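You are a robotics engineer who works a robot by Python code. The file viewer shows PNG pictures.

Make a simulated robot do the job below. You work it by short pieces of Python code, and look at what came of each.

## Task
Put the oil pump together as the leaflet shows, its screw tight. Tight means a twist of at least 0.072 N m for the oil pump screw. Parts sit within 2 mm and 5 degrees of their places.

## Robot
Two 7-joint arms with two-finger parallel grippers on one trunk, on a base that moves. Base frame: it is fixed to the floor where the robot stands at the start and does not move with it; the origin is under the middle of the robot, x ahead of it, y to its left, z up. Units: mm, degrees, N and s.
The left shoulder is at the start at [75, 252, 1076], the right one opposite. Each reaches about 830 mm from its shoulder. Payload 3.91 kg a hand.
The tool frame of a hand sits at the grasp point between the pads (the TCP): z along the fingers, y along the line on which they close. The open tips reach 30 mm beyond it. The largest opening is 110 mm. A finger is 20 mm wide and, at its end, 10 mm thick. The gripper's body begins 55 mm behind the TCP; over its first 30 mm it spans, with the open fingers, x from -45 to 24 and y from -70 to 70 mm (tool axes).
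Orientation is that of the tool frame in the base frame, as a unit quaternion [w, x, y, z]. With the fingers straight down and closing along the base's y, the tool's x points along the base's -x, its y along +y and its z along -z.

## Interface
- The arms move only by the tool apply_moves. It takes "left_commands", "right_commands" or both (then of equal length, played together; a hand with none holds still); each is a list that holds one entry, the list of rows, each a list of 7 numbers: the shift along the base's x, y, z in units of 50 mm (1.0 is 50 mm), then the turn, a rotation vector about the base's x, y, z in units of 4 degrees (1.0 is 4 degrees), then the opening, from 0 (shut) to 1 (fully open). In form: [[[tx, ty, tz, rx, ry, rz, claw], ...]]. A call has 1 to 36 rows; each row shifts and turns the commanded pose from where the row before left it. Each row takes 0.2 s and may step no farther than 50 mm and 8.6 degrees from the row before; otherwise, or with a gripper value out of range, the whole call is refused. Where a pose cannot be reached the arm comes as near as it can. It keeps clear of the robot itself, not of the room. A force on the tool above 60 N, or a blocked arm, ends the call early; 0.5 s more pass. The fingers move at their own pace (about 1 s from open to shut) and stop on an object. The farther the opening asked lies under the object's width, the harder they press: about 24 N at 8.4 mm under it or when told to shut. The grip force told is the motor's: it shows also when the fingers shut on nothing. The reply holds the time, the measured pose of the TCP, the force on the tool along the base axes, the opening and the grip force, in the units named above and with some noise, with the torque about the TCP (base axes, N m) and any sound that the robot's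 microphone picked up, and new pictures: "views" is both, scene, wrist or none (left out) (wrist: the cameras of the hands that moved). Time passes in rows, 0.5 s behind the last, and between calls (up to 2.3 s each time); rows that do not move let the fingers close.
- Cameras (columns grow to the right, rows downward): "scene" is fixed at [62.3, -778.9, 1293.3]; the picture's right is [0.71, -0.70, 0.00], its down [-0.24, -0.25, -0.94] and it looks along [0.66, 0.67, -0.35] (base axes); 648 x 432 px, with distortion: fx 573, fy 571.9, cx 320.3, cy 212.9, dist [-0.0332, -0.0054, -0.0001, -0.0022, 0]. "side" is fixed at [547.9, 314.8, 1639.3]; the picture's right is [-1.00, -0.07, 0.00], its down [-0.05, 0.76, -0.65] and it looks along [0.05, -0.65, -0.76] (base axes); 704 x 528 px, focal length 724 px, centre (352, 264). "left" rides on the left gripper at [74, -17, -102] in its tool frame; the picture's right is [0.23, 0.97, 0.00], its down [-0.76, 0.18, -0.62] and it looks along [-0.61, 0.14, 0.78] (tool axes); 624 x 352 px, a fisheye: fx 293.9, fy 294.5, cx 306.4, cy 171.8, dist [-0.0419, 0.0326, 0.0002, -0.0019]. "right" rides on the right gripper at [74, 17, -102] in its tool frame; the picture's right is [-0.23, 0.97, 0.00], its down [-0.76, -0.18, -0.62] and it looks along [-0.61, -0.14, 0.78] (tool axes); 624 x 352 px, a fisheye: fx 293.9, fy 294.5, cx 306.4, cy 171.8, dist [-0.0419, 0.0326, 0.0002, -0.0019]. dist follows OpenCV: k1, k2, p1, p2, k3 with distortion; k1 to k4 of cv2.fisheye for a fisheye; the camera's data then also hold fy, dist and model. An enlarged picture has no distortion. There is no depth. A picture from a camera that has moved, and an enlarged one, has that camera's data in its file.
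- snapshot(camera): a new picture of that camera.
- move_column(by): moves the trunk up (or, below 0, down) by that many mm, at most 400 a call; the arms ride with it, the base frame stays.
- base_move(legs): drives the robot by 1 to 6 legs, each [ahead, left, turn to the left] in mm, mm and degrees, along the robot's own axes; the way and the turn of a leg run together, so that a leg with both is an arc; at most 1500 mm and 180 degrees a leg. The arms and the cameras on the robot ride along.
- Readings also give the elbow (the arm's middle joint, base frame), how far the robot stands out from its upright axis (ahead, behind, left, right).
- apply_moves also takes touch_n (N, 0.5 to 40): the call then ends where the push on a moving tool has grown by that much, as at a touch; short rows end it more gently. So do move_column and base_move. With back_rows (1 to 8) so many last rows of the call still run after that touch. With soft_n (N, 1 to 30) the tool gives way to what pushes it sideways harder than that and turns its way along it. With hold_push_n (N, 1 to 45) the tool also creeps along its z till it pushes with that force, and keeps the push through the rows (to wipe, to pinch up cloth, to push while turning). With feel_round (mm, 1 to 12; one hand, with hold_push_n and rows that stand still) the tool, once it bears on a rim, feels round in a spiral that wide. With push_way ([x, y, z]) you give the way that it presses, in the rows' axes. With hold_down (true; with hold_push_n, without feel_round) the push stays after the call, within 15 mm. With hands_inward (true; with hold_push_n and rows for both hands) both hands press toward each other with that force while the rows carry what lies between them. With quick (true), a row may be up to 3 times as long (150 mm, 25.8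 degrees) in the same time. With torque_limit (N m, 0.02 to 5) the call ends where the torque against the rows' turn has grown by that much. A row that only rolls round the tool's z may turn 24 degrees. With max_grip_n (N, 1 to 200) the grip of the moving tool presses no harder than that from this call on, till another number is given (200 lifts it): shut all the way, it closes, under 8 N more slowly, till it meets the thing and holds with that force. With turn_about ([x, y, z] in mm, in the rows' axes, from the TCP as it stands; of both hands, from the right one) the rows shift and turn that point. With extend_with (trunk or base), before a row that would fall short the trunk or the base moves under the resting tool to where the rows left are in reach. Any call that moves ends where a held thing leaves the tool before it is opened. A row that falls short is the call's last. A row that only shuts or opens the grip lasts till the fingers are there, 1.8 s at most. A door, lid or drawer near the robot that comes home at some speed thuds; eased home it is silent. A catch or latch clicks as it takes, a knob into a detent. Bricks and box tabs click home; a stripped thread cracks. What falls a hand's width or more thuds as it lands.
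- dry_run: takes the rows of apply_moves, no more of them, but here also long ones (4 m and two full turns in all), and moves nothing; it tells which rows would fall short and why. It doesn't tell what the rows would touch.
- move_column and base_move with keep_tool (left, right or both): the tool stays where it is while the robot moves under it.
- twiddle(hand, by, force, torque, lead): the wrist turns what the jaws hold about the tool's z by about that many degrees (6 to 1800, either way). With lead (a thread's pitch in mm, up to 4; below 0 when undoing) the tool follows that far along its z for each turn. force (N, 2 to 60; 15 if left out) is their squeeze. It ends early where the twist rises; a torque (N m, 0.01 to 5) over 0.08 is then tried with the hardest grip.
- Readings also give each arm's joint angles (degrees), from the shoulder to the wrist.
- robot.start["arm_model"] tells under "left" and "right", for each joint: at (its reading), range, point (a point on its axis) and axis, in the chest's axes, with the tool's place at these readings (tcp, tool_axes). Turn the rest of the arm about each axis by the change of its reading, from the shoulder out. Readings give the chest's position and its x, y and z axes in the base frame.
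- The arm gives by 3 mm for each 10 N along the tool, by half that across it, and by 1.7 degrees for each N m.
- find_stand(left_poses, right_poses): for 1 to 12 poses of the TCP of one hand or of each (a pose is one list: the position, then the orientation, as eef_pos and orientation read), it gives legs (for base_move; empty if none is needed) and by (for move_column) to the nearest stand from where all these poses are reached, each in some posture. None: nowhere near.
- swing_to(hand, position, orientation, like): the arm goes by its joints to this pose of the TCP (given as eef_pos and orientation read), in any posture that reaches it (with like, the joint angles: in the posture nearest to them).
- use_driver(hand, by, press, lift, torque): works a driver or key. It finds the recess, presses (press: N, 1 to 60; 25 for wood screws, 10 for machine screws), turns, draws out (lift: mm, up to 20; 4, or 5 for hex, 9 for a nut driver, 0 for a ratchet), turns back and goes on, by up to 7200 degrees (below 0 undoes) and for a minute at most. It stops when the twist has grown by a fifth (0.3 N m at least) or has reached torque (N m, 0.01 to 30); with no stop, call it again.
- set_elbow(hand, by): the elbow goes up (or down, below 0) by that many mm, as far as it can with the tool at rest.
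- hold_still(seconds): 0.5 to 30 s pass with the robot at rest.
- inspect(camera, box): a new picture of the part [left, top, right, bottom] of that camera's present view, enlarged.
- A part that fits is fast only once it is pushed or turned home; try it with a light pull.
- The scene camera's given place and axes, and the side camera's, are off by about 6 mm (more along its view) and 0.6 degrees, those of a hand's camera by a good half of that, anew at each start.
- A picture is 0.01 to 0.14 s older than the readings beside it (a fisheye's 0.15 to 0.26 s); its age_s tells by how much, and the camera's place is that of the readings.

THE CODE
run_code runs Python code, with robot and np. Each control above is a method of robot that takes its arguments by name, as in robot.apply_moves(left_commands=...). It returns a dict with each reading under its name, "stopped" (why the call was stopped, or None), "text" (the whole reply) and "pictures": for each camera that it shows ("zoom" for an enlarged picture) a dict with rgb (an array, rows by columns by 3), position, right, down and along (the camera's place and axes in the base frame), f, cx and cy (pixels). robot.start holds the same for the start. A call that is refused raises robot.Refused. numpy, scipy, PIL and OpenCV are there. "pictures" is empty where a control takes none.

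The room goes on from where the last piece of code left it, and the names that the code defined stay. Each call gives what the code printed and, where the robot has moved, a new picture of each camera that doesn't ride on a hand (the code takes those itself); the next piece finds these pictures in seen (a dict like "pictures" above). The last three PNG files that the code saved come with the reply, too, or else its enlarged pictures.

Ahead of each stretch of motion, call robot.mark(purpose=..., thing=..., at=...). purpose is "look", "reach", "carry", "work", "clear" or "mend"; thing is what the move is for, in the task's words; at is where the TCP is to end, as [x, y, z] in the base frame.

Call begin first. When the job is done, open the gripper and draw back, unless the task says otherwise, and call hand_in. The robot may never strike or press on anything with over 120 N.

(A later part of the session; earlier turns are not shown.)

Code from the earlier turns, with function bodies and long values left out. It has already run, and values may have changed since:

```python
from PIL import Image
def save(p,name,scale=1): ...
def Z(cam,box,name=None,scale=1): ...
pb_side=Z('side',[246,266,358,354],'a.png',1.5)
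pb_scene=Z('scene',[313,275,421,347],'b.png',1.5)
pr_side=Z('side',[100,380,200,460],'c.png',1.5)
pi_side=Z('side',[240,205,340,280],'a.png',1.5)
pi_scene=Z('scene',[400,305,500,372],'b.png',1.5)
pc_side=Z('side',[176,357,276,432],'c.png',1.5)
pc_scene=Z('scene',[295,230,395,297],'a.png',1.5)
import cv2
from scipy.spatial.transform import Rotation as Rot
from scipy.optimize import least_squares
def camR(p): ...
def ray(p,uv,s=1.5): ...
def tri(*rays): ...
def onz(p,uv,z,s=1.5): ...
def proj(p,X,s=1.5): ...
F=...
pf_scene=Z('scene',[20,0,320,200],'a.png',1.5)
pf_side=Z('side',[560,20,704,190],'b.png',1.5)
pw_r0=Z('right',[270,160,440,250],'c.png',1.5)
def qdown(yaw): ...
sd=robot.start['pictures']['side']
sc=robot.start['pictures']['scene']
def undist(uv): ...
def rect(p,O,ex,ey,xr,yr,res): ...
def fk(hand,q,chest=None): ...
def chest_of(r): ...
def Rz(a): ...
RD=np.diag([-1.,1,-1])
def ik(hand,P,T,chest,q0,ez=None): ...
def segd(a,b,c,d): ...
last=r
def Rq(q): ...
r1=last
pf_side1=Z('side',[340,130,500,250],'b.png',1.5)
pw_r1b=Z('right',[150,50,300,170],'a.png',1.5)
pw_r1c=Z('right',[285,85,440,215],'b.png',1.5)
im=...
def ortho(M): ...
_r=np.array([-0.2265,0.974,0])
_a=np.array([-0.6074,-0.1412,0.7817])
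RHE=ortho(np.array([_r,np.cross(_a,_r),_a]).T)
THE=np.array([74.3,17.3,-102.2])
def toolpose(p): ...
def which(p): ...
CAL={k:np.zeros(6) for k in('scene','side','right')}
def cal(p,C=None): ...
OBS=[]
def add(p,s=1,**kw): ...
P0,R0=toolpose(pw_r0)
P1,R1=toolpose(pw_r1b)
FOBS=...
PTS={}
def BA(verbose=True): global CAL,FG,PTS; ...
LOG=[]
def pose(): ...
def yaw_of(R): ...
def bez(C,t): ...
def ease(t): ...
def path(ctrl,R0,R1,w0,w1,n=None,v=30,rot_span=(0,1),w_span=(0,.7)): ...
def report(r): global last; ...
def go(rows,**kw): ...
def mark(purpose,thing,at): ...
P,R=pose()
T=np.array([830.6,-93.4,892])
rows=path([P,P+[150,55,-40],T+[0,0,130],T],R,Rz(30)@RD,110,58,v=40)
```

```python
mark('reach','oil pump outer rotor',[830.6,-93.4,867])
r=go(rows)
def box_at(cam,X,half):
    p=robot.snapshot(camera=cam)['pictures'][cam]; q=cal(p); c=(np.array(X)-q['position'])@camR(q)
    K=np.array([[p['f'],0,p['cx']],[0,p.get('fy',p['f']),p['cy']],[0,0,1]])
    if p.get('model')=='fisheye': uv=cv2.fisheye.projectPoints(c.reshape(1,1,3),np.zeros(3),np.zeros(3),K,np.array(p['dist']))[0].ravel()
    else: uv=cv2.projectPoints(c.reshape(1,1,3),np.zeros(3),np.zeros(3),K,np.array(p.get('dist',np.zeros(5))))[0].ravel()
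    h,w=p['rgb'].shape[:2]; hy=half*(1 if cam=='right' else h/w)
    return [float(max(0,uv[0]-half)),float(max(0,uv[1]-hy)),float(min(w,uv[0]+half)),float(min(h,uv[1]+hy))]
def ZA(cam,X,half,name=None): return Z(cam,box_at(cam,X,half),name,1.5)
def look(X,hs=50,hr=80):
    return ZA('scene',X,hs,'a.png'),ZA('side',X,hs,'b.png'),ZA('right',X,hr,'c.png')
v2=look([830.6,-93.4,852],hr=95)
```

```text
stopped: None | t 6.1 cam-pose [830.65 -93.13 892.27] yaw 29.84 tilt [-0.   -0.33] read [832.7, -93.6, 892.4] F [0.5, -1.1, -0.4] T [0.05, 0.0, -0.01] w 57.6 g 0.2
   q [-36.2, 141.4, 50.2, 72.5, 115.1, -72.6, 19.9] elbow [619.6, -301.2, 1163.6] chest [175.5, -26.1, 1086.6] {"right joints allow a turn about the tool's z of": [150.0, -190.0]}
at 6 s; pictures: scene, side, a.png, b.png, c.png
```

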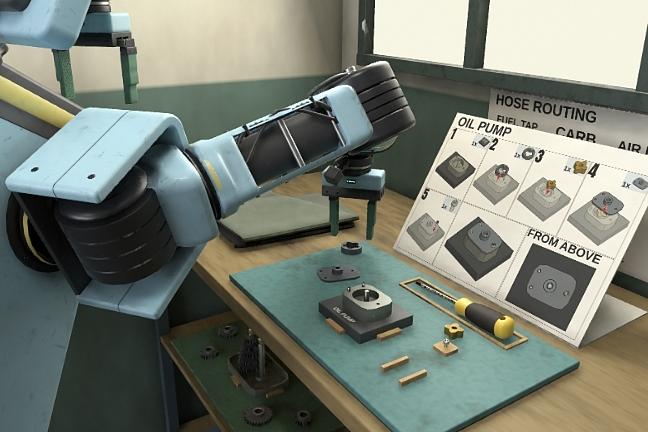

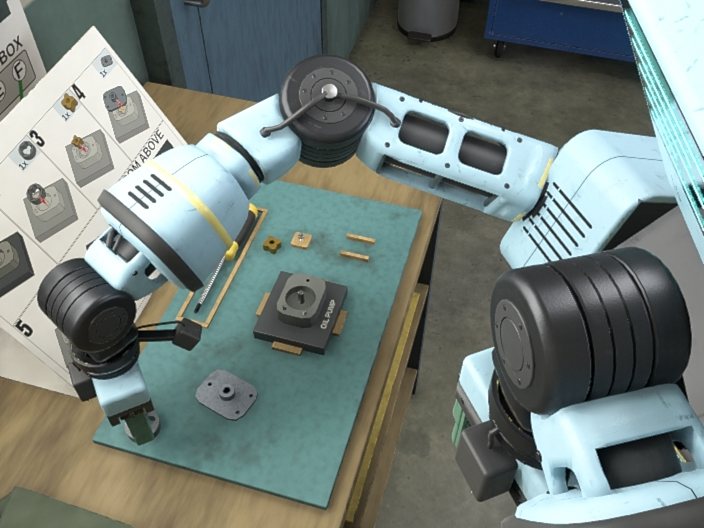

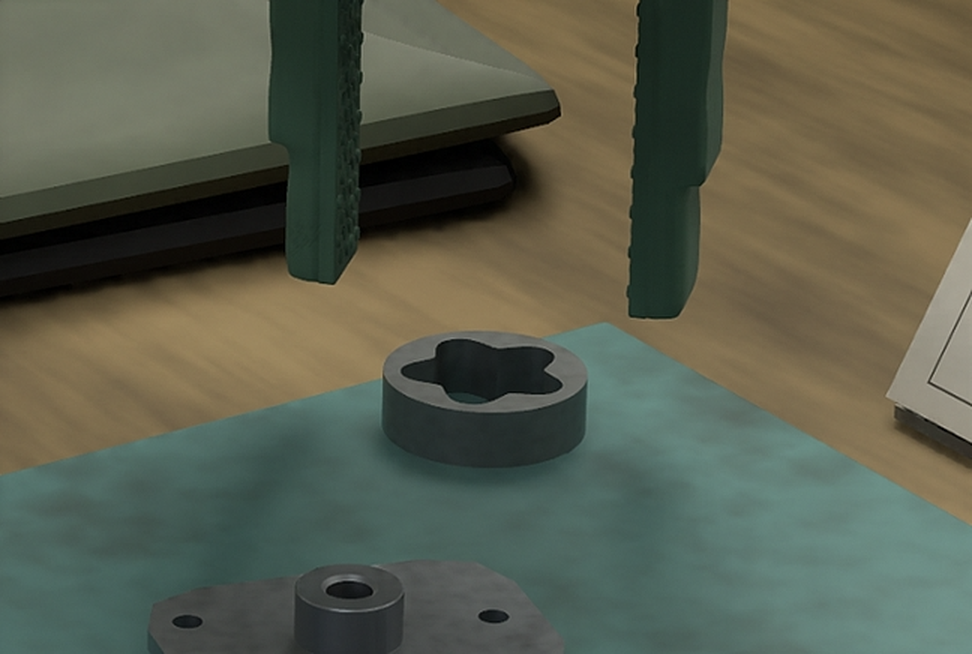

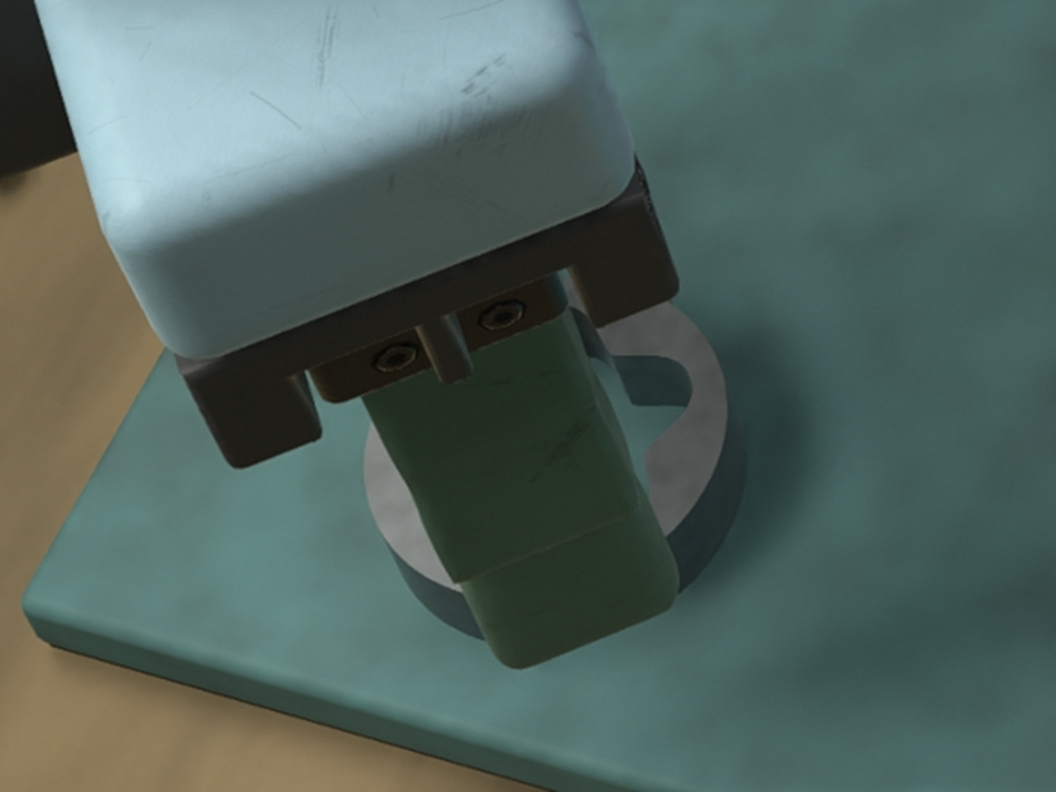

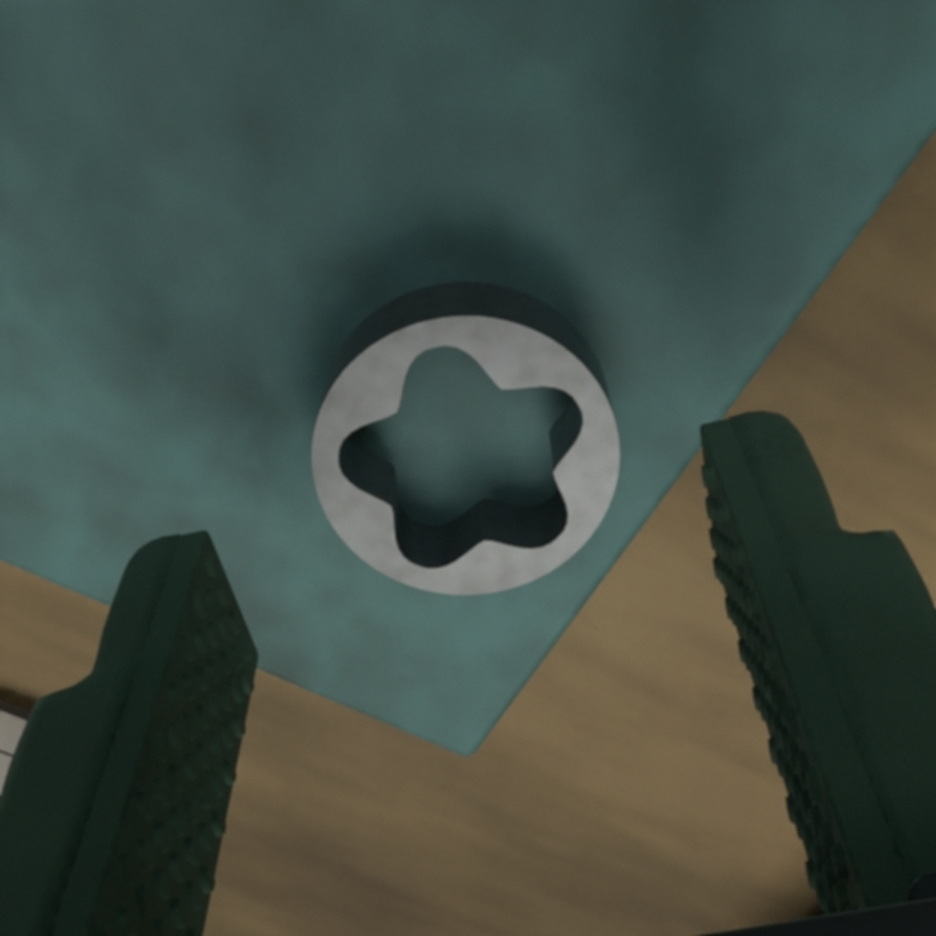

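```python
from scipy.ndimage import map_coordinates,gaussian_filter
def edges(p,X,N,span,pol=0):
    # X: 3D model points, N: 3D normals; returns offsets (mm) of the strongest colour edge and strengths
    if 'sm' not in p: p['sm']=[gaussian_filter(p['rgb'][...,k].astype(float),0.8) for k in range(3)]
    q=cal(p); ts=np.linspace(-span,span,61)
    uv=proj(q,(X[:,None]+N[:,None]*ts[None,:,None]).reshape(-1,3),1)-0.5
    I=np.stack([map_coordinates(c,[uv[:,1],uv[:,0]],order=3,mode='nearest').reshape(len(X),-1) for c in p['sm']],-1)
    g=np.gradient(I,axis=1)/(ts[1]-ts[0]); G=np.linalg.norm(g,axis=2) if pol==0 else pol*g.mean(2)
    i=G.argmax(1); ok=(i>1)&(i<59)
    return ts[i],G.max(1)*ok
def fitcirc(p,c,r,span=1.5,ang=(0,360),fixr=False,pol=0,n=90,ex=np.array([1.,0,0]),ey=np.array([0,1.,0])):
    c=np.array(c,float)
    rs=[ang] if np.isscalar(ang[0]) else ang
    a=np.radians(np.concatenate([np.linspace(*g,n,endpoint=False) for g in rs])); N=np.cos(a)[:,None]*ex+np.sin(a)[:,None]*ey
    for sp in (span,span*.6,span*.4):
        t,G=edges(p,c+r*N,N,sp,pol); w=G>0.25*np.median(G)
        s=least_squares(lambda x:(t-x[0]*np.cos(a)-x[1]*np.sin(a)-(0 if fixr else x[2]))[w],[0,0,0],loss='cauchy',f_scale=0.07)
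        c=c+s.x[0]*ex+s.x[1]*ey; r+=0 if fixr else s.x[2]
    return c,r,float(np.median(np.abs(s.fun)))
def setobs(name,p,r,s=0.5,**kw):
    global OBS
    c,rr,e=fitcirc(p,PTS[name],r,**kw); uv=proj(cal(p),c)[0]
    OBS=[o for o in OBS if not(o[0]==name and o[1] is p)]+[(name,p,uv,s)]
    print(name,which(p),c,round(rr,2),round(e,3),uv)
for p in (pr_side,pc_scene,v2[0],v2[2]): setobs('outer',p,20.5,span=2.5)
for n_ in('cov_h','cov_d1','cov_d2'):
    for p in(pc_side,pc_scene,pw_r1c): setobs(n_,p,2.8,span=.8)
for p in(pb_side,pb_scene,pw_r1b): setobs('hole',p,2.5,span=.8)
for p in(pi_side,pi_scene,pw_r1b): setobs('inner',p,4.2,span=.8)
P2,R2=toolpose(v2[2])
FOBS+=[(P2,R2,57.6,1,1,v2[0],(334,285),1.5),(P2,R2,57.6,-1,1,v2[0],(357,252),2),(P2,R2,57.6,1,-1,v2[0],(629,317),1.5),
(P2,R2,57.6,1,-1,v2[2],(207,529),2),(P2,R2,57.6,-1,-1,v2[2],(259,657),2),(P2,R2,57.6,1,1,v2[2],(700,425),2)]
BA()
save(robot.snapshot(camera='right')['pictures']['right'],'a.png',1.5)
```

```text
outer side [830.87 -93.7  841.86] 20.6 0.004 [447.01 431.55]
outer scene [831.62 -92.85 841.86] 20.57 0.038 [548.63 149.65]
outer scene [831.66 -92.81 841.86] 20.58 0.046 [485.31 370.95]
outer right [830.23 -93.3  841.86] 20.84 0.032 [465.47 465.87]
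cov_h side [ 761.27 -159.03  834.48] 2.83 0.011 [357.29 287.32]
cov_h scene [ 761.33 -159.2   834.48] 2.83 0.027 [556.99 395.25]
cov_h right [ 761.42 -158.9   834.48] 2.48 0.011 [105.93 537.96]
cov_d1 side [ 705.84 -146.18  834.6 ] 2.77 0.01 [792.62 409.35]
cov_d1 scene [ 705.82 -146.39  834.6 ] 2.77 0.031 [297.61 466.44]
cov_d1 right [ 706.02 -146.14  834.6 ] 2.44 0.011 [181.67 408.46]
cov_d2 side [ 718.66 -121.22  834.67] 2.76 0.012 [650.19 587.  ]
cov_d2 scene [ 718.54 -121.6   834.67] 2.75 0.022 [250.84 400.38]
cov_d2 right [ 718.8  -121.26  834.67] 2.43 0.022 [246.17 455.77]
hole side [ 650.35 -309.82  871.08] 2.58 0.011 [581.16 130.27]
hole scene [ 650.46 -309.89  871.08] 2.61 0.021 [583.98 260.84]
hole right [ 650.71 -309.73  871.08] 2.34 0.01 [515.36 457.68]
inner side [ 715.85 -402.19  842.53] 4.16 0.011 [337.13 393.54]
inner scene [ 715.87 -402.31  842.53] 4.18 0.011 [524.15 221.78]
inner right [ 716.21 -402.18  842.53] 3.92 0.033 [231.73 550.68]
{'scene': array([-0.74,  1.43,  2.91,  0.  ,  0.35, -0.25]), 'side': array([-0.67,  0.31,  1.54,  0.03,  0.2 , -0.28]), 'right': array([-1.53, -2.62, -5.3 ,  0.25, -0.27,  0.06])} [ 9.89  1.21 29.97] rms 0.4724515690772747
base_c1 [ 596.17 -322.02  849.25] [0.47 0.51 0.76]
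base_c2 [ 692.78 -342.91  848.94] [0.51 0.5  0.79]
base_c3 [ 618.9  -215.76  849.05] [0.42 0.48 0.75]
cov_boss [ 734.81 -146.09  845.89] [0.21 0.19 0.57]
cov_d1 [ 704.79 -146.24  835.73] [0.18 0.17 0.56]
cov_d2 [ 717.6  -121.36  835.76] [0.17 0.17 0.56]
cov_h [ 760.04 -159.05  835.62] [0.2  0.16 0.56]
dowelA_top [ 674.64 -258.85  878.56] [0.24 0.24 0.59]
dowelB_top [ 647.36 -252.86  878.55] [0.23 0.24 0.58]
drv_hole [ 758.32 -453.63  863.34] [0.62 0.51 0.89]
hole [ 649.49 -309.61  871.94] [0.24 0.25 0.59]
inner [ 714.66 -401.81  843.39] [0.35 0.32 0.67]
outer [829.2  -93.6  843.59] [0.21 0.14 0.56]
screw [ 672.19 -415.94  847.13] [0.43 0.38 0.74]
shaft_top [ 655.38 -281.77  880.54] [0.24 0.24 0.59]
res outer right [0.03 2.03]
at 6 s; pictures: a.png
```

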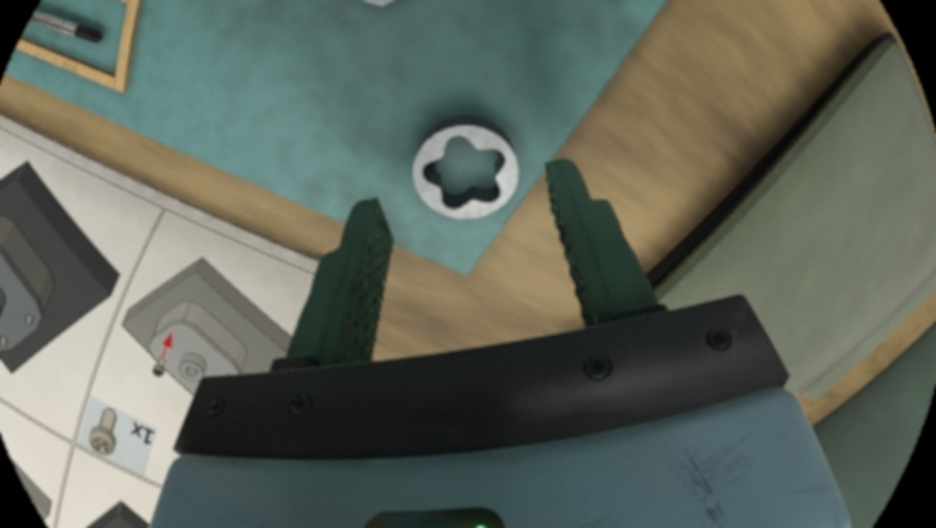

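```python
zb=PTS['hole'][2]; u=PTS['hole']-(PTS['dowelA_top']+PTS['dowelB_top'])/2;u[2]=0;u/=np.linalg.norm(u); UA=np.degrees(np.arctan2(u[1],u[0])); print('u angle',UA)
c0=PTS['shaft_top']-2.5*u;c0[2]=zb
for p in(pb_side,pb_scene,pw_r1b): print('pocket',which(p),fitcirc(p,c0,21,span=1.5))
for p in(pr_side,pc_scene,v2[2]): print('outer',which(p),fitcirc(p,PTS['outer'],20.5,span=1))
def zscan(p,c,r,ang,zs):
    a=np.radians(np.linspace(*ang,40));N=np.c_[np.cos(a),np.sin(a),0*a]
    t,G=edges(p,np.r_[c[:2],np.mean(zs)]+r*N,np.tile([0,0,1.],(40,1)),(zs[1]-zs[0])/2); return round(float(np.mean(zs)+np.median(t)),2),round(float(np.std(t)),2)
print('outer bottom',zscan(pr_side,PTS['outer'],20.55,(80,160),(829,834)),zscan(pc_scene,PTS['outer'],20.55,(180,260),(829,834)))
cp_,rp_,_=fitcirc(pb_side,c0,21,span=1.5)
print('pocket floor',zscan(pb_side,cp_,rp_,(-130,-30),(857,863)),zscan(pb_scene,cp_,rp_,(0,80),(857,863)))
print('shaft-pocket',PTS['shaft_top']-cp_,'hole-shaft',np.linalg.norm((PTS['hole']-PTS['shaft_top'])[:2]))
Image.fromarray(rect(cal(pb_side),cp_,u,np.cross([0,0,1],u),(-40,45),(-32,32),0.08)).save('a.png')
Image.fromarray(rect(cal(pi_side),PTS['inner'],np.array([1.,0,0]),np.array([0,1.,0]),(-20,20),(-20,20),0.05)).save('b.png')
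```

```text
u angle -102.08986487927251
pocket side (array([ 655.98, -279.31,  871.94]), np.float64(20.600309736230585), 0.03741194116299248)
pocket scene (array([ 656.05, -279.26,  871.94]), np.float64(20.605740917785074), 0.04016948684711689)
pocket right (array([ 656.03, -279.18,  871.94]), np.float64(20.527918777024908), 0.03768977597353103)
outer side (array([829.2 , -93.59, 843.59]), np.float64(20.508384169816086), 0.01443459238968101)
outer scene (array([829.27, -93.57, 843.59]), np.float64(20.521388349896316), 0.04571497126232917)
outer right (array([829.19, -93.6 , 843.59]), np.float64(20.680934489573897), 0.013339690828152884)
outer bottom (831.75, 0.05) (831.58, 0.04)
pocket floor (859.6, 0.79) (859.6, 1.78)
shaft-pocket [-0.6  -2.46  8.6 ] hole-shaft 28.453085871587856
at 6 s; pictures: a.png, b.png
```

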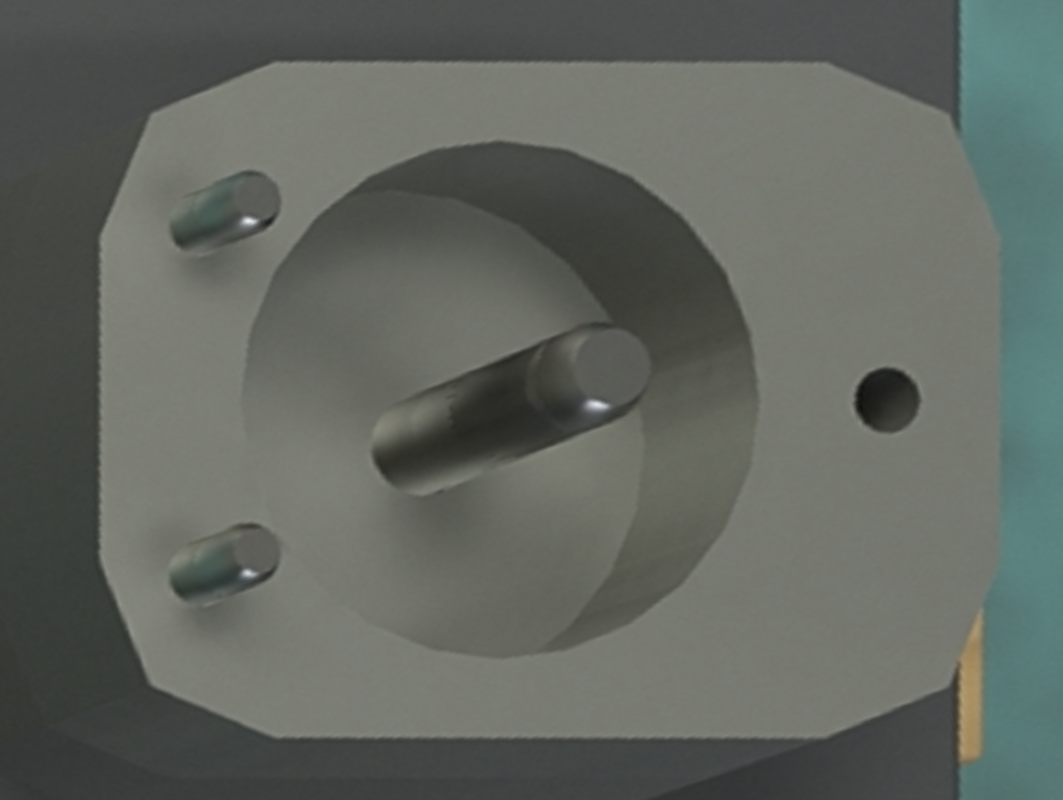

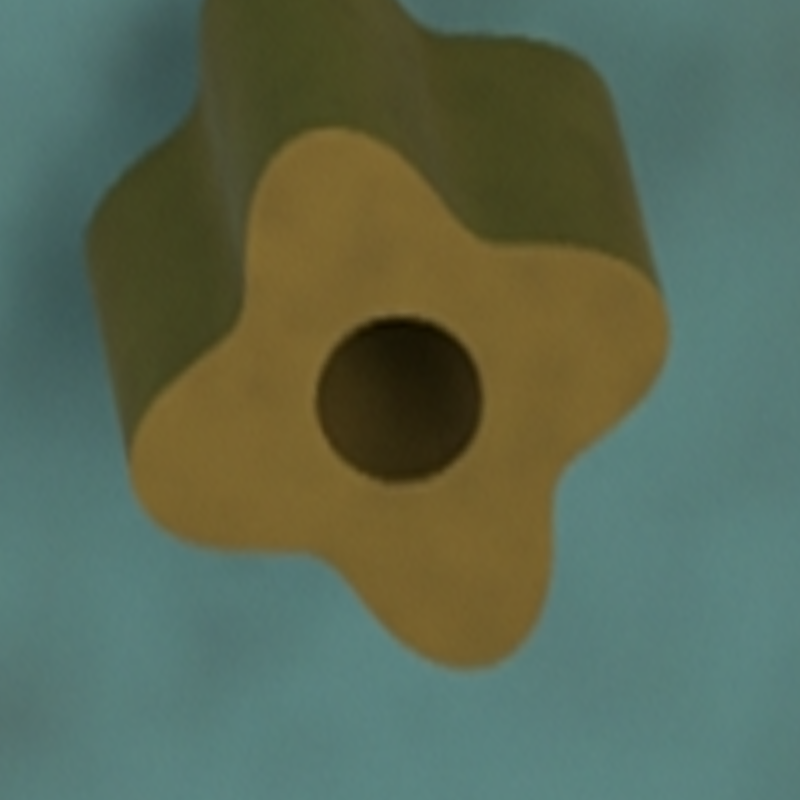

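```python
POCKET=np.array([656.0,-279.3,zb])
def line(T,R1=None,w=0,w1=None,n=None,v=15):
    P,R=pose(); return path([P,T],R,R if R1 is None else R1,w,w if w1 is None else w1,n=n,v=v)
def grip(w,n=1): return [[0,0,0,0,0,0,w/110]]*n
T=np.array([829.2,-93.6,868.0]); mark('reach','oil pump outer rotor',T)
r=go(line(T,Rz(30)@RD,58,50,n=5)+grip(0)+grip(0,2))
v3=look([829.2,-93.6,845],hr=85)
Pg,Rg=pose()
for p in v3: print(which(p),fitcirc(p,PTS['outer'],20.5,span=1.5))
```

```text
stopped: None | t 8.2 cam-pose [829.42 -92.83 868.67] yaw 30.17 tilt [-0.06  0.38] read [830.4, -93.6, 868.3] F [1.3, 0.1, 0.5] T [0.01, -0.01, 0.03] w 40.1 g 23.7
   q [-38.3, 141.0, 49.8, 73.3, 114.4, -69.7, 20.0] elbow [620.7, -301.9, 1151.4] chest [175.6, -26.0, 1086.6] {'left_mean force': [-0.03, -0.14, 0.37], 'right_mean force': [-0.01, 0.3, 0.12], "right joints allow a turn about the tool's z of": [150.0, -190.0]}
scene (array([828.96, -93.02, 843.59]), np.float64(20.527857202368992), 0.0433729040137442)
side (array([828.84, -93.06, 843.59]), np.float64(20.515109794910977), 0.1769282765949318)
right (array([829.65, -92.52, 843.59]), np.float64(20.805813567233567), 0.017857566975621943)
at 8 s; pictures: scene, side, a.png, b.png, c.png
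```

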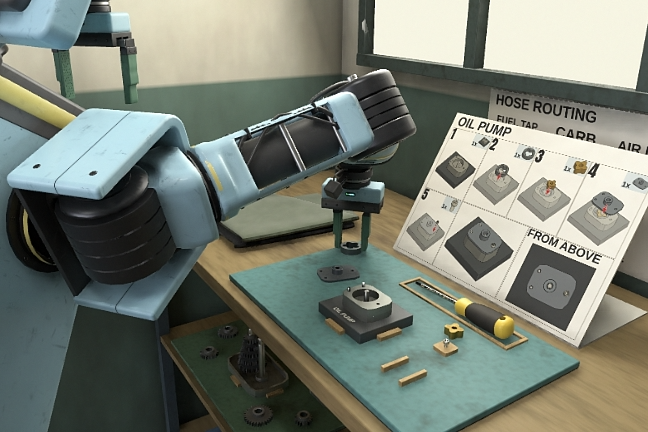

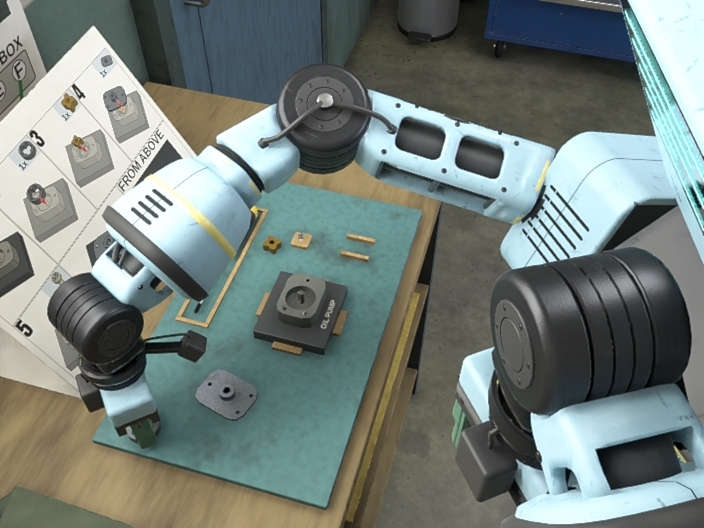

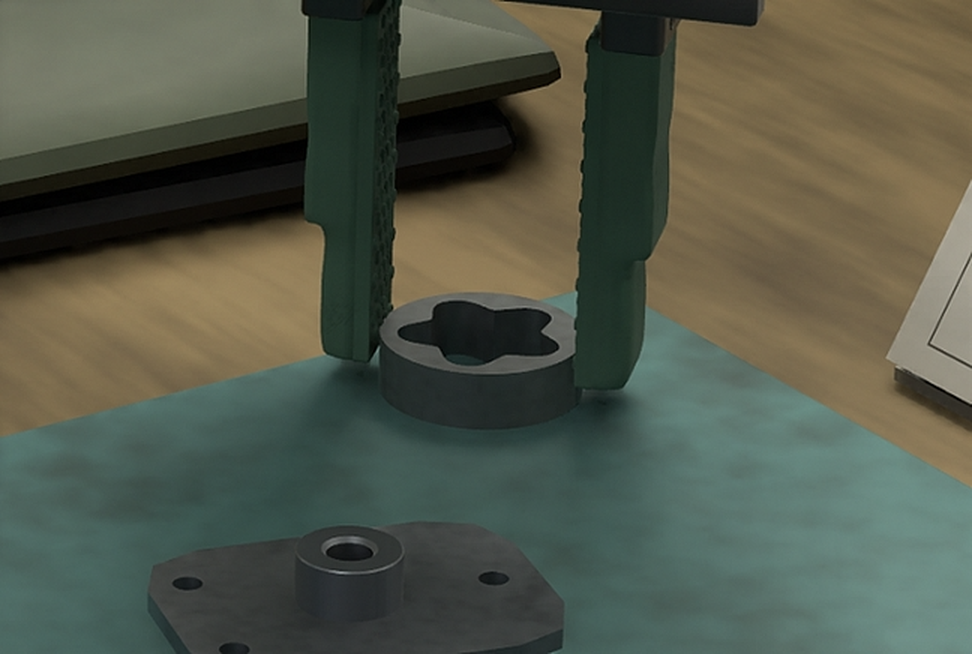

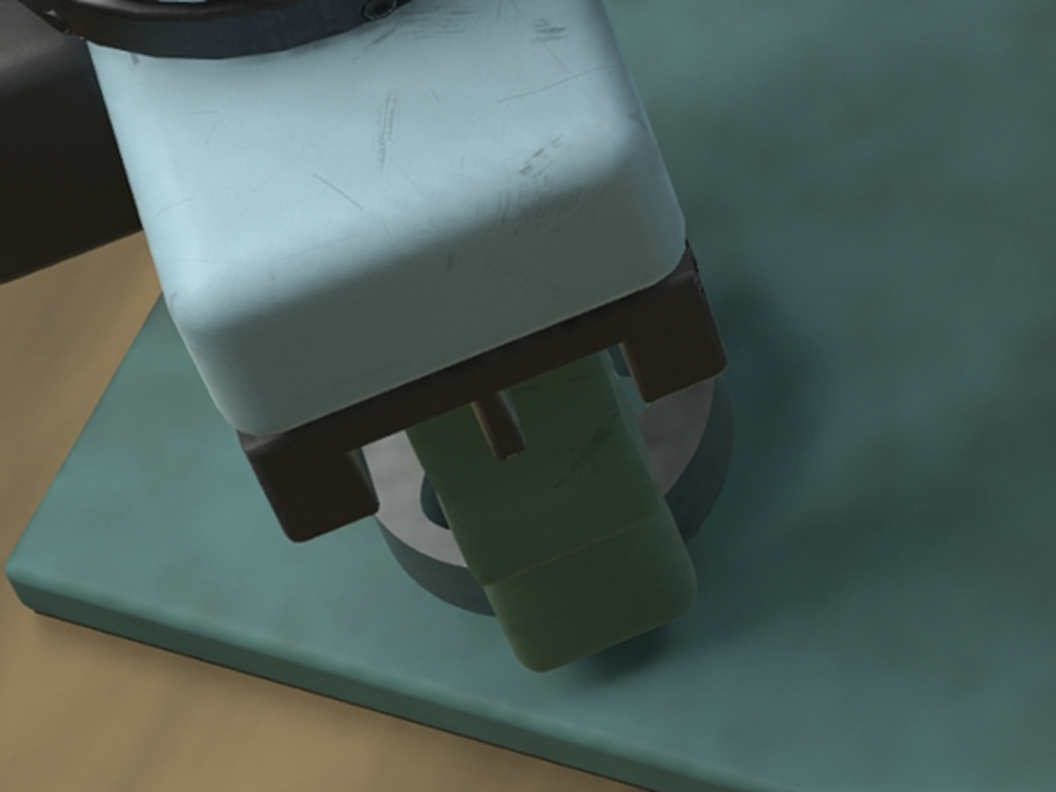

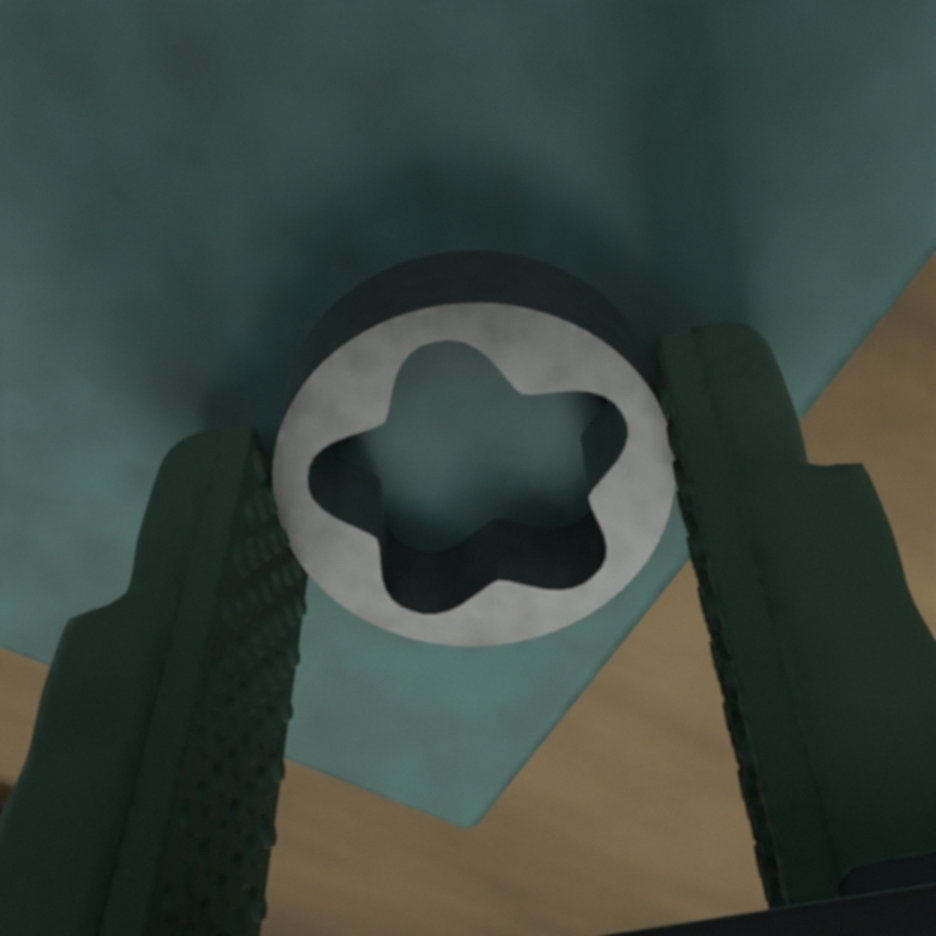

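```python
for r,P,R in [(robot.start,P0,R0),(r1,P1,R1)]+LOG:
    Pf,Rf,_=fk('right',r['right_joint angles'],chest_of(r)); Rr=Rq(r['right_orientation'])
    print('cam',P,round(yaw_of(R),2),np.degrees(R[:2,2]),'| read',r['right_eef_pos'],round(yaw_of(Rr),2),np.degrees(Rr[:2,2]),'| fk',Pf,round(yaw_of(Rf),2),np.degrees(Rf[:2,2]))
print(last['text'])
```

```text
cam [ 296.66 -313.38 1169.88] -0.04 [ 0.04 -0.08] | read [297.6, -313.4, 1170.5] -0.0 [0. 0.] | fk [ 297.5  -312.61 1169.79] 0.06 [0.   0.07]
cam [ 527.63 -202.96 1169.76] 25.83 [-0.05  0.08] | read [528.9, -203.1, 1169.8] 25.88 [0. 0.] | fk [ 528.03 -203.22 1170.07] 25.92 [-0.05  0.06]
cam [830.65 -93.13 892.27] 29.84 [-0.   -0.33] | read [832.7, -93.6, 892.4] 29.91 [-0.05 -0.25] | fk [831.46 -93.96 892.89] 29.83 [ 0.06 -0.17]
cam [829.42 -92.83 868.67] 30.17 [-0.06  0.38] | read [830.4, -93.6, 868.3] 30.16 [0.13 0.39] | fk [829.31 -94.32 869.05] 30.16 [-0.01  0.36]
time_s: 8.2
left_eef_pos: [453.9, 108.9, 1171.3]
left_orientation: [0.0, -0.224, 0.975, 0.0]
left_wrist_force: [0.0, 0.2, 0.4]
left_mean force: [-0.03, -0.14, 0.37]
left_ft_torque: [0.02, 0.02, 0.04]
left_width: 109.8
left_grasp_force: 0.2
left_joint angles: [144.3, 8.2, -63.7, 94.4, -62.4, 115.2, -82.1]
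left_elbow: [347.0, 360.6, 1219.1]
right_eef_pos: [830.4, -93.6, 868.3]
right_orientation: [0.002, -0.26, 0.965, 0.003]
right_wrist_force: [1.3, 0.1, 0.5]
right_mean force: [-0.01, 0.3, 0.12]
right_ft_torque: [0.01, -0.01, 0.03]
right_width: 40.1
right_grasp_force: 23.7
right_joint angles: [-38.3, 141.0, 49.8, 73.3, 114.4, -69.7, 20.0]
right_elbow: [620.7, -301.9, 1151.4]
right joints allow a turn about the tool's z of: [150.0, -190.0]
trunk travel left (down, up): [-340.0, 174.0]
robot x, y, heading: [121.5, -47.7, 26.1]
stands out: [665.0, 309.0, 339.0, 522.0]
chest position: [175.6, -26.0, 1086.6]
chest axes: [[0.768, 0.3724, -0.521], [-0.4363, 0.8998, 0.0], [0.4688, 0.2273, 0.8536]]
at 8 s; pictures: none, as the robot has not moved
```

```python
def trace(p,c,k,ph0,r0,amp,span):
    a=np.radians(np.arange(0,360,1.0)); ph=np.radians(ph0); co=np.zeros(7);co[0]=r0;co[1]=amp
    prof=lambda co,ph,a:sum(co[j]*np.cos(j*k*(a-ph)) for j in range(7))
    for sp in(span,.8,.5):
        rr=prof(co,ph,a);N=np.c_[np.cos(a),np.sin(a),0*a]
        t,G=edges(p,c+rr[:,None]*N,N,sp)
        s=least_squares(lambda x:prof(x[:7],x[7],a)-rr-t,np.r_[co,ph],loss='cauchy',f_scale=.1);co=s.x[:7];ph=s.x[7]
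    return co,np.degrees(ph),np.median(np.abs(s.fun))
co_o,ph_o,e=trace(pr_side,PTS['outer'],5,-6.3,14.6,2.4,1.5);print(co_o,ph_o,e)
co_i,ph_i,e=trace(pi_side,PTS['inner'],4,16,11.4,2.4,1.5);print(co_i,ph_i,e)
def outline(co,k,n=180):
    a=np.linspace(0,2*np.pi,n,endpoint=False); r=sum(co[j]*np.cos(j*k*a) for j in range(len(co)))
    X=np.c_[r*np.cos(a),r*np.sin(a),0*a]; t=np.roll(X,-1,0)-np.roll(X,1,0); N=np.c_[t[:,1],-t[:,0],0*a]; return X,N/np.linalg.norm(N,axis=1)[:,None]
def circ(r,z=0,c=(0,0),n=120):
    X,N=outline([r],1,n); return X+[c[0],c[1],z],N
# model: list of (X,N,kind) kind 'top' always seen, 'out' lower outer edge seen when facing the camera
M_OUT=[(*circ(20.5),'top'),(*outline(co_o,5),'top'),(*circ(20.5,-11.95),'out')]
Xi,Ni=outline(co_i,4); M_IN=[(Xi,Ni,'top'),(*circ(4.15,n=60),'top')]
def fitpose(pics,M,c,R,spans=(1.5,.8,.5,.35),dof='xyzabc',draw=None):
    c=np.array(c,float);R=R.copy(); idx=['xyzabc'.index(d) for d in dof]
    for sp in spans:
        D=[]
        for p in pics:
            q=cal(p); Xs=[];Ns=[]
            for X,N,kind in M:
                Xw=X@R.T+c;Nw=N@R.T; v=q['position']-Xw; v[:,2]=0; v/=np.linalg.norm(v,axis=1)[:,None]
                m=np.ones(len(X),bool) if kind=='top' else (Nw*v).sum(1)>.3
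                Xs.append(X[m]);Ns.append(N[m])
            X=np.vstack(Xs);N=np.vstack(Ns);Xw=X@R.T+c;Nw=N@R.T
            t,G=edges(p,Xw,Nw,sp); m=G>max(20,.25*np.percentile(G,75))
            Tw=np.cross(R[:,2],Nw); tg=proj(q,Xw+.1*Tw,1)-proj(q,Xw,1); nn=np.c_[tg[:,1],-tg[:,0]];nn/=np.linalg.norm(nn,axis=1)[:,None]
            D.append((q,X[m],proj(q,Xw+Nw*t[:,None],1)[m],nn[m]))
        def f(y):
            x=np.zeros(6);x[idx]=y; R2=Rot.from_rotvec(x[3:],degrees=True).as_matrix()@R
            return np.concatenate([((proj(q,X@R2.T+c+x[:3],1)-uv)*nn).sum(1) for q,X,uv,nn in D])
        s=least_squares(f,np.zeros(len(idx)),loss='cauchy',f_scale=max(.3,sp*.8)); x=np.zeros(6);x[idx]=s.x
        c=c+x[:3];R=Rot.from_rotvec(x[3:],degrees=True).as_matrix()@R
    print('fit',[which(p) for p in pics],c,'ang %.2f'%np.degrees(np.arctan2(R[1,0],R[0,0])),'tilt',np.degrees(R[:2,2]),'inl %d/%d'%((np.abs(s.fun)<.5).sum(),len(s.fun)))
    if draw:
        for p,nm in zip(pics,draw):
            im=np.array(Image.fromarray(p['rgb']).resize((int(p['rgb'].shape[1]*1.5),int(p['rgb'].shape[0]*1.5)),Image.LANCZOS))
            for X,N,kind in M:
                for uv in proj(cal(p),X[::3]@R.T+c): cv2.circle(im,(int(uv[0]),int(uv[1])),1,(255,0,0),-1)
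            Image.fromarray(im).save(nm)
    return c,R
fitpose([pr_side,pc_scene],M_OUT,PTS['outer'],Rz(ph_o))
cg,Rog=fitpose(v3[:2],M_OUT,[828.9,-93,843.6],Rz(ph_o))
fitpose(v3[2:],M_OUT,[829.6,-92.6,843.6],Rz(ph_o))
fitpose([pi_side,pi_scene],M_IN,PTS['inner'],Rz(ph_i))
```

```text
[14.67  2.53 -0.19 -0.02 -0.03  0.01 -0.02] -5.843559300860037 0.01803709497699746
[11.51  2.57  0.   -0.01 -0.    0.    0.01] 18.815293260596746 0.062445877247492065
fit ['side', 'scene'] [829.21 -93.58 843.61] ang -5.86 tilt [ 0.02 -0.04] inl 567/569
fit ['scene', 'side'] [828.83 -93.04 843.64] ang -5.95 tilt [ 0.06 -0.03] inl 318/348
fit ['right'] [828.67 -92.85 845.2 ] ang -5.94 tilt [-0.02 -0.01] inl 278/297
fit ['side', 'scene'] [ 714.66 -401.78  843.37] ang 18.85 tilt [-0.03 -0.1 ] inl 470/473
at 8 s; pictures: none, as the robot has not moved
```

```python
def campose():
    p=robot.snapshot(camera='right')['pictures']['right']; return toolpose(p)
def pose():
    P,R=campose(); Pf,Rf,_=fk('right',last['right_joint angles'],chest_of(last))
    Pm=(P+np.array(last['right_eef_pos'])-[1.2,0,0]+Pf-[.4,-.2,.2])/3
    return Pm,ortho(R+Rq(last['right_orientation'])+ortho(Rf))
def report(r):
    global last
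    last=r; P,R=pose(); LOG.append((r,P,R))
    print('stopped:',r['stopped'],'| t',r.get('time_s'),'pose',P,'yaw %.2f'%yaw_of(R),'tilt',np.degrees(R[:2,2]),'read',r['right_eef_pos'],'F',r['right_wrist_force'],'T',r['right_ft_torque'],'w',r['right_width'],'g',r['right_grasp_force'])
    print('   q',r['right_joint angles'],'elbow',r['right_elbow'],'chest',r['chest position'],{k:v for k,v in r.items() if k not in robot.start and not k.startswith('left')})
    return r
Pg,Rg=pose(); dR=Rz(UA+144+5.95)
T=POCKET+[0,0,12+4]+dR@(Pg-cg)
ctrl=[Pg,Pg+[0,0,70],Pg+[-30,-30,100],T+[0,0,50],T+[0,0,45],T]
rows=path(ctrl,Rg,dR@Rg,0,0,v=30,rot_span=(.08,.85))
print(Pg+np.cumsum(np.array(rows)[:,:3],0)*50)
d=robot.dry_run(right_commands=[rows])['text'];print(d)
if d.startswith('every'):
    mark('carry','oil pump outer rotor',T-[0,0,10]); go(rows)
    v4=look(POCKET+[0,0,10],hr=100)
    c4,R4=fitpose(v4[:2],M_OUT,POCKET+[0,0,16],Rz(UA))
```

```text
[[ 829.15  -93.55  871.83]
 [ 828.73  -93.97  880.96]
 [ 826.72  -96.04  894.92]
 [ 820.9  -102.12  911.43]
 [ 809.88 -113.78  926.59]
 [ 794.78 -129.86  938.11]
 [ 777.29 -148.61  946.23]
 [ 758.53 -168.79  951.68]
 [ 739.3  -189.55  954.98]
 [ 720.26 -210.15  956.41]
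 [ 702.02 -229.93  956.05]
 [ 685.21 -248.18  953.68]
 [ 670.65 -264.03  948.51]
 [ 660.23 -275.38  938.46]
 [ 656.89 -279.03  925.27]
 [ 656.59 -279.35  916.14]
 [ 656.59 -279.36  912.91]]
every row is in reach
stopped: None | t 12.1 pose [ 656.66 -279.02  912.37] yaw 77.96 tilt [-0.28  0.03] read [658.5, -279.1, 913.2] F [-0.3, 0.5, -1.2] T [-0.01, 0.01, 0.0] w 40.1 g 23.8
   q [-6.1, 91.2, 41.8, 122.8, 93.5, -93.2, -18.4] elbow [479.9, -527.7, 1085.3] chest [175.6, -26.0, 1086.6] {"right joints allow a turn about the tool's z of": [190.0, -150.0]}
fit ['scene', 'side'] [ 657.08 -278.87  887.65] ang -102.10 tilt [0.12 0.2 ] inl 269/303
at 12 s; pictures: scene, side, a.png, b.png, c.png
```

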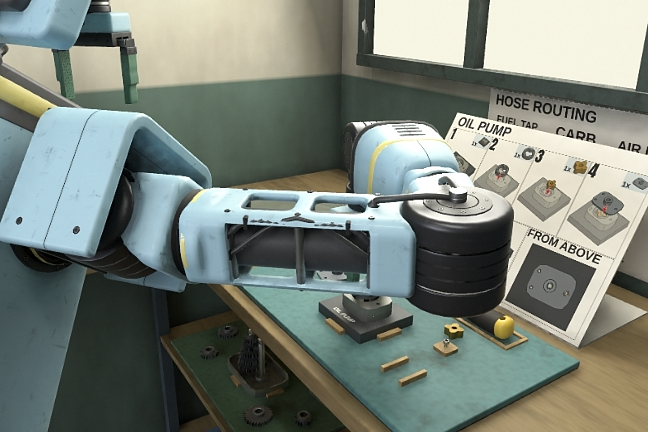

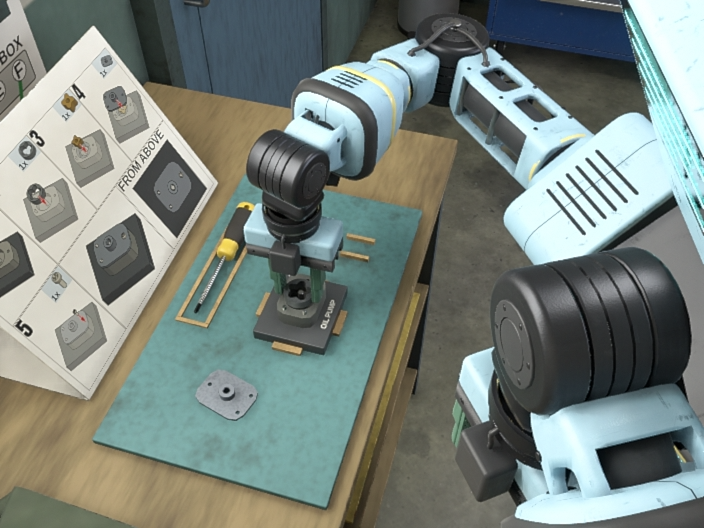

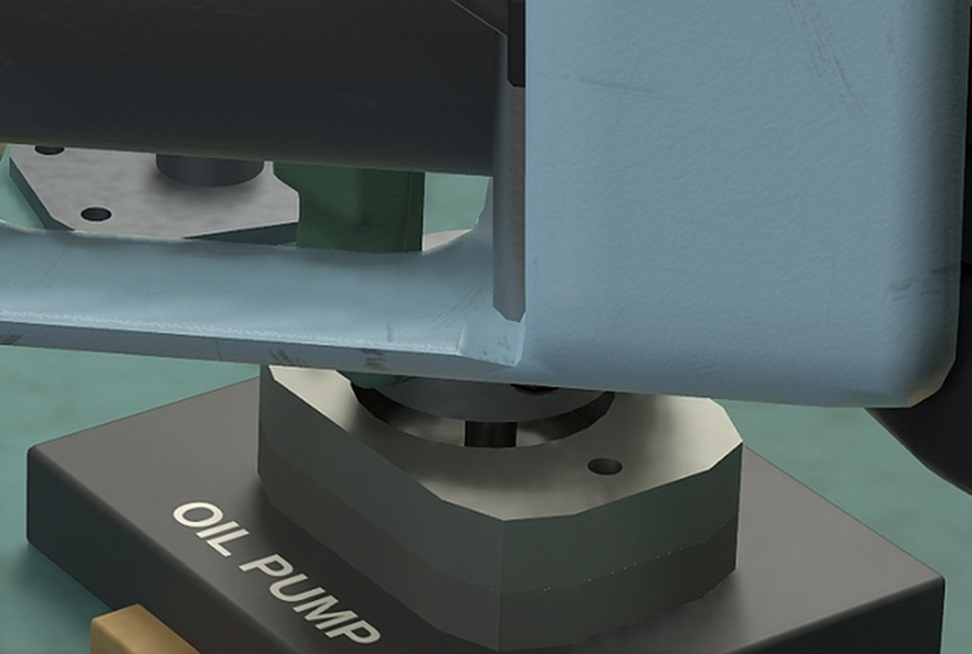

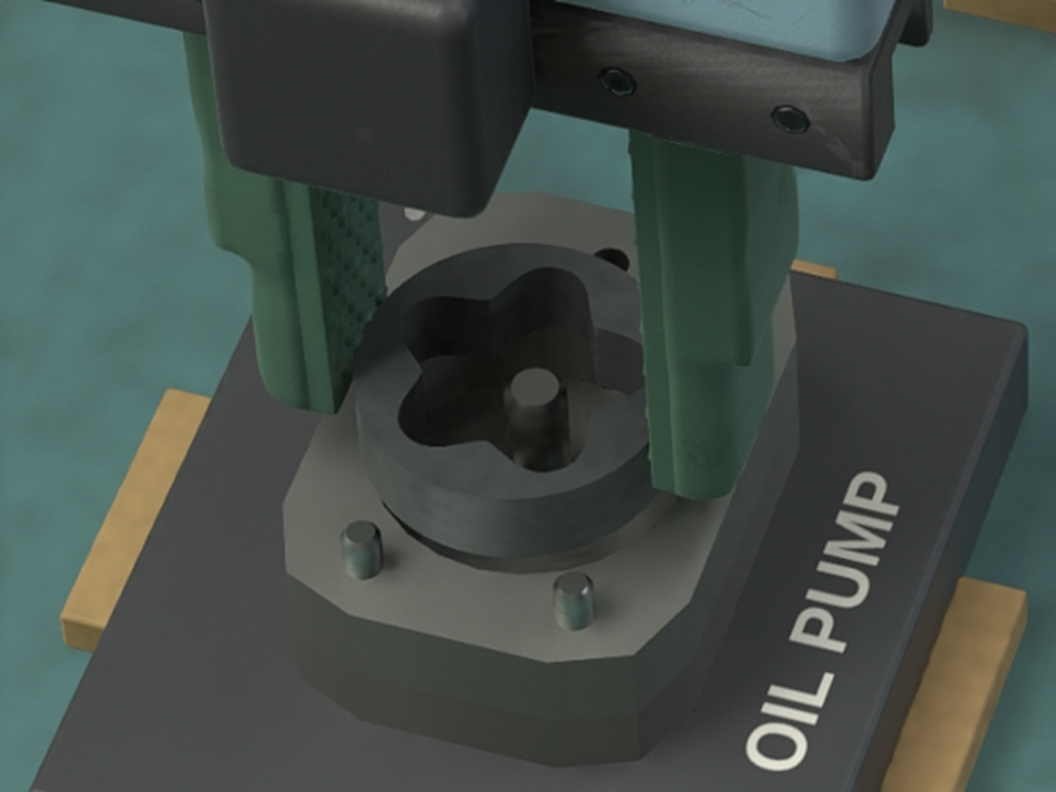

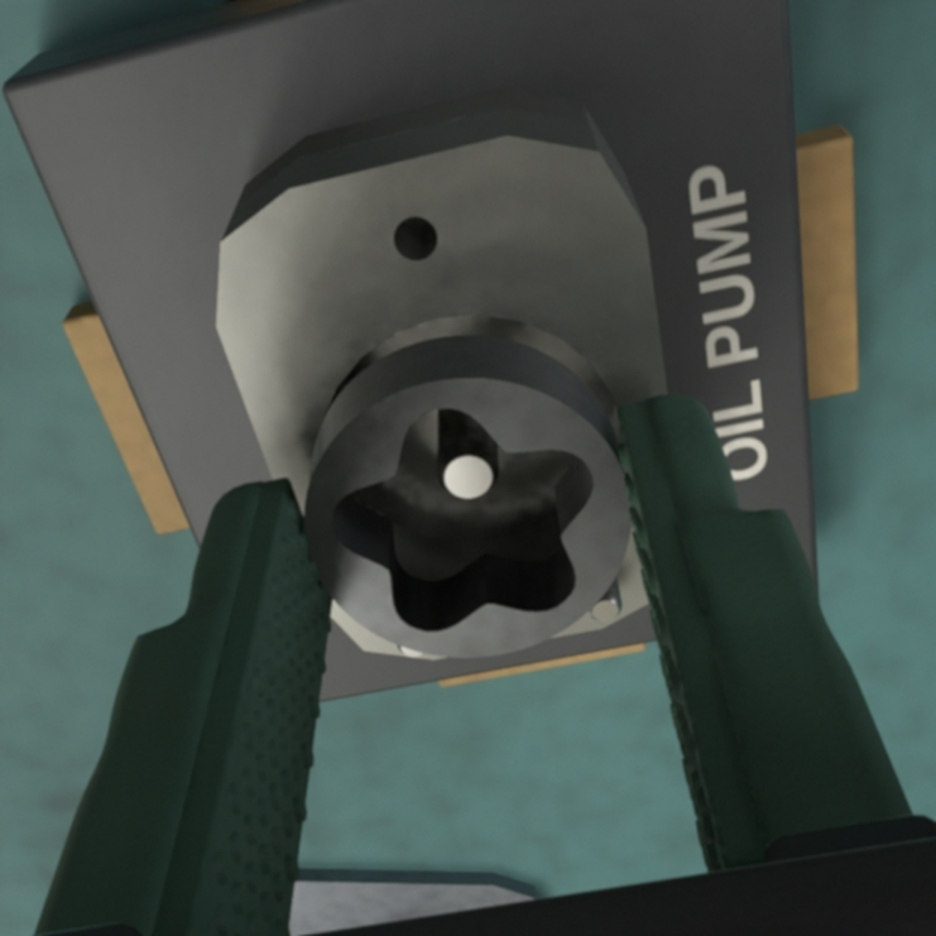

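```python
def poly(V,z=0,step=1.5):
    X=[];N=[]
    for a,b in zip(V,np.roll(V,-1,0)):
        L=np.linalg.norm(b-a);t=(b-a)/L
        for s in np.arange(1,L-.9,step): X.append([*(a+t*s),z]);N.append([t[1],-t[0],0])
    return np.array(X),np.array(N)
V=np.array([[cx+14*np.cos(np.radians(a0+d)),cy+14*np.sin(np.radians(a0+d))] for cx,cy,a0 in[(26,13,0),(-18,13,90),(-18,-13,180),(26,-13,270)] for d in(0,45,90)])
M_BODY=[(*poly(V),'top'),(*circ(2.55,0,(31,0),30),'top'),(*circ(2.95,8.6,(2.5,0),40),'top')]
cB,RB=fitpose([pb_side,pb_scene],M_BODY,POCKET,Rz(UA))
fitpose(v4[:2],M_BODY,POCKET,Rz(UA),spans=(.6,.4))
def relocate(p,M=None,c=None,R=None,dof='xyzc'):
    # shift the hand picture's pose so that the body lies where the fixed cameras see it
    M=M or M_BODY; c=cB if c is None else c; R=RB if R is None else R
    c2,R2=fitpose([p],M,c,R,dof=dof); D=R@R2.T
    q=dict(p); q['position']=D@(np.array(p['position'])-c2)+c; q['right'],q['down'],q['along']=(D@camR(p)).T; return q
w4=relocate(v4[2])
c4,R4=fitpose([v4[1],w4],M_OUT,c4,R4,draw=['a.png','b.png'])
print('bottom centre',c4-12*R4[:,2],'off',c4-12*R4[:,2]-cB)
```

```text
fit ['side', 'scene'] [ 655.99 -279.29  871.97] ang -102.13 tilt [-0.04 -0.05] inl 346/370
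fit ['scene', 'side'] [ 655.99 -279.3   871.96] ang -102.17 tilt [0.03 0.02] inl 214/244
fit ['right'] [ 654.82 -279.38  873.04] ang -102.26 tilt [-0.04 -0.05] inl 132/153
fit ['side', 'right'] [ 657.05 -278.88  887.62] ang -102.08 tilt [0.15 0.28] inl 425/528
bottom centre [ 657.02 -278.94  875.62] off [1.02 0.35 3.65]
at 12 s; pictures: a.png, b.png
```

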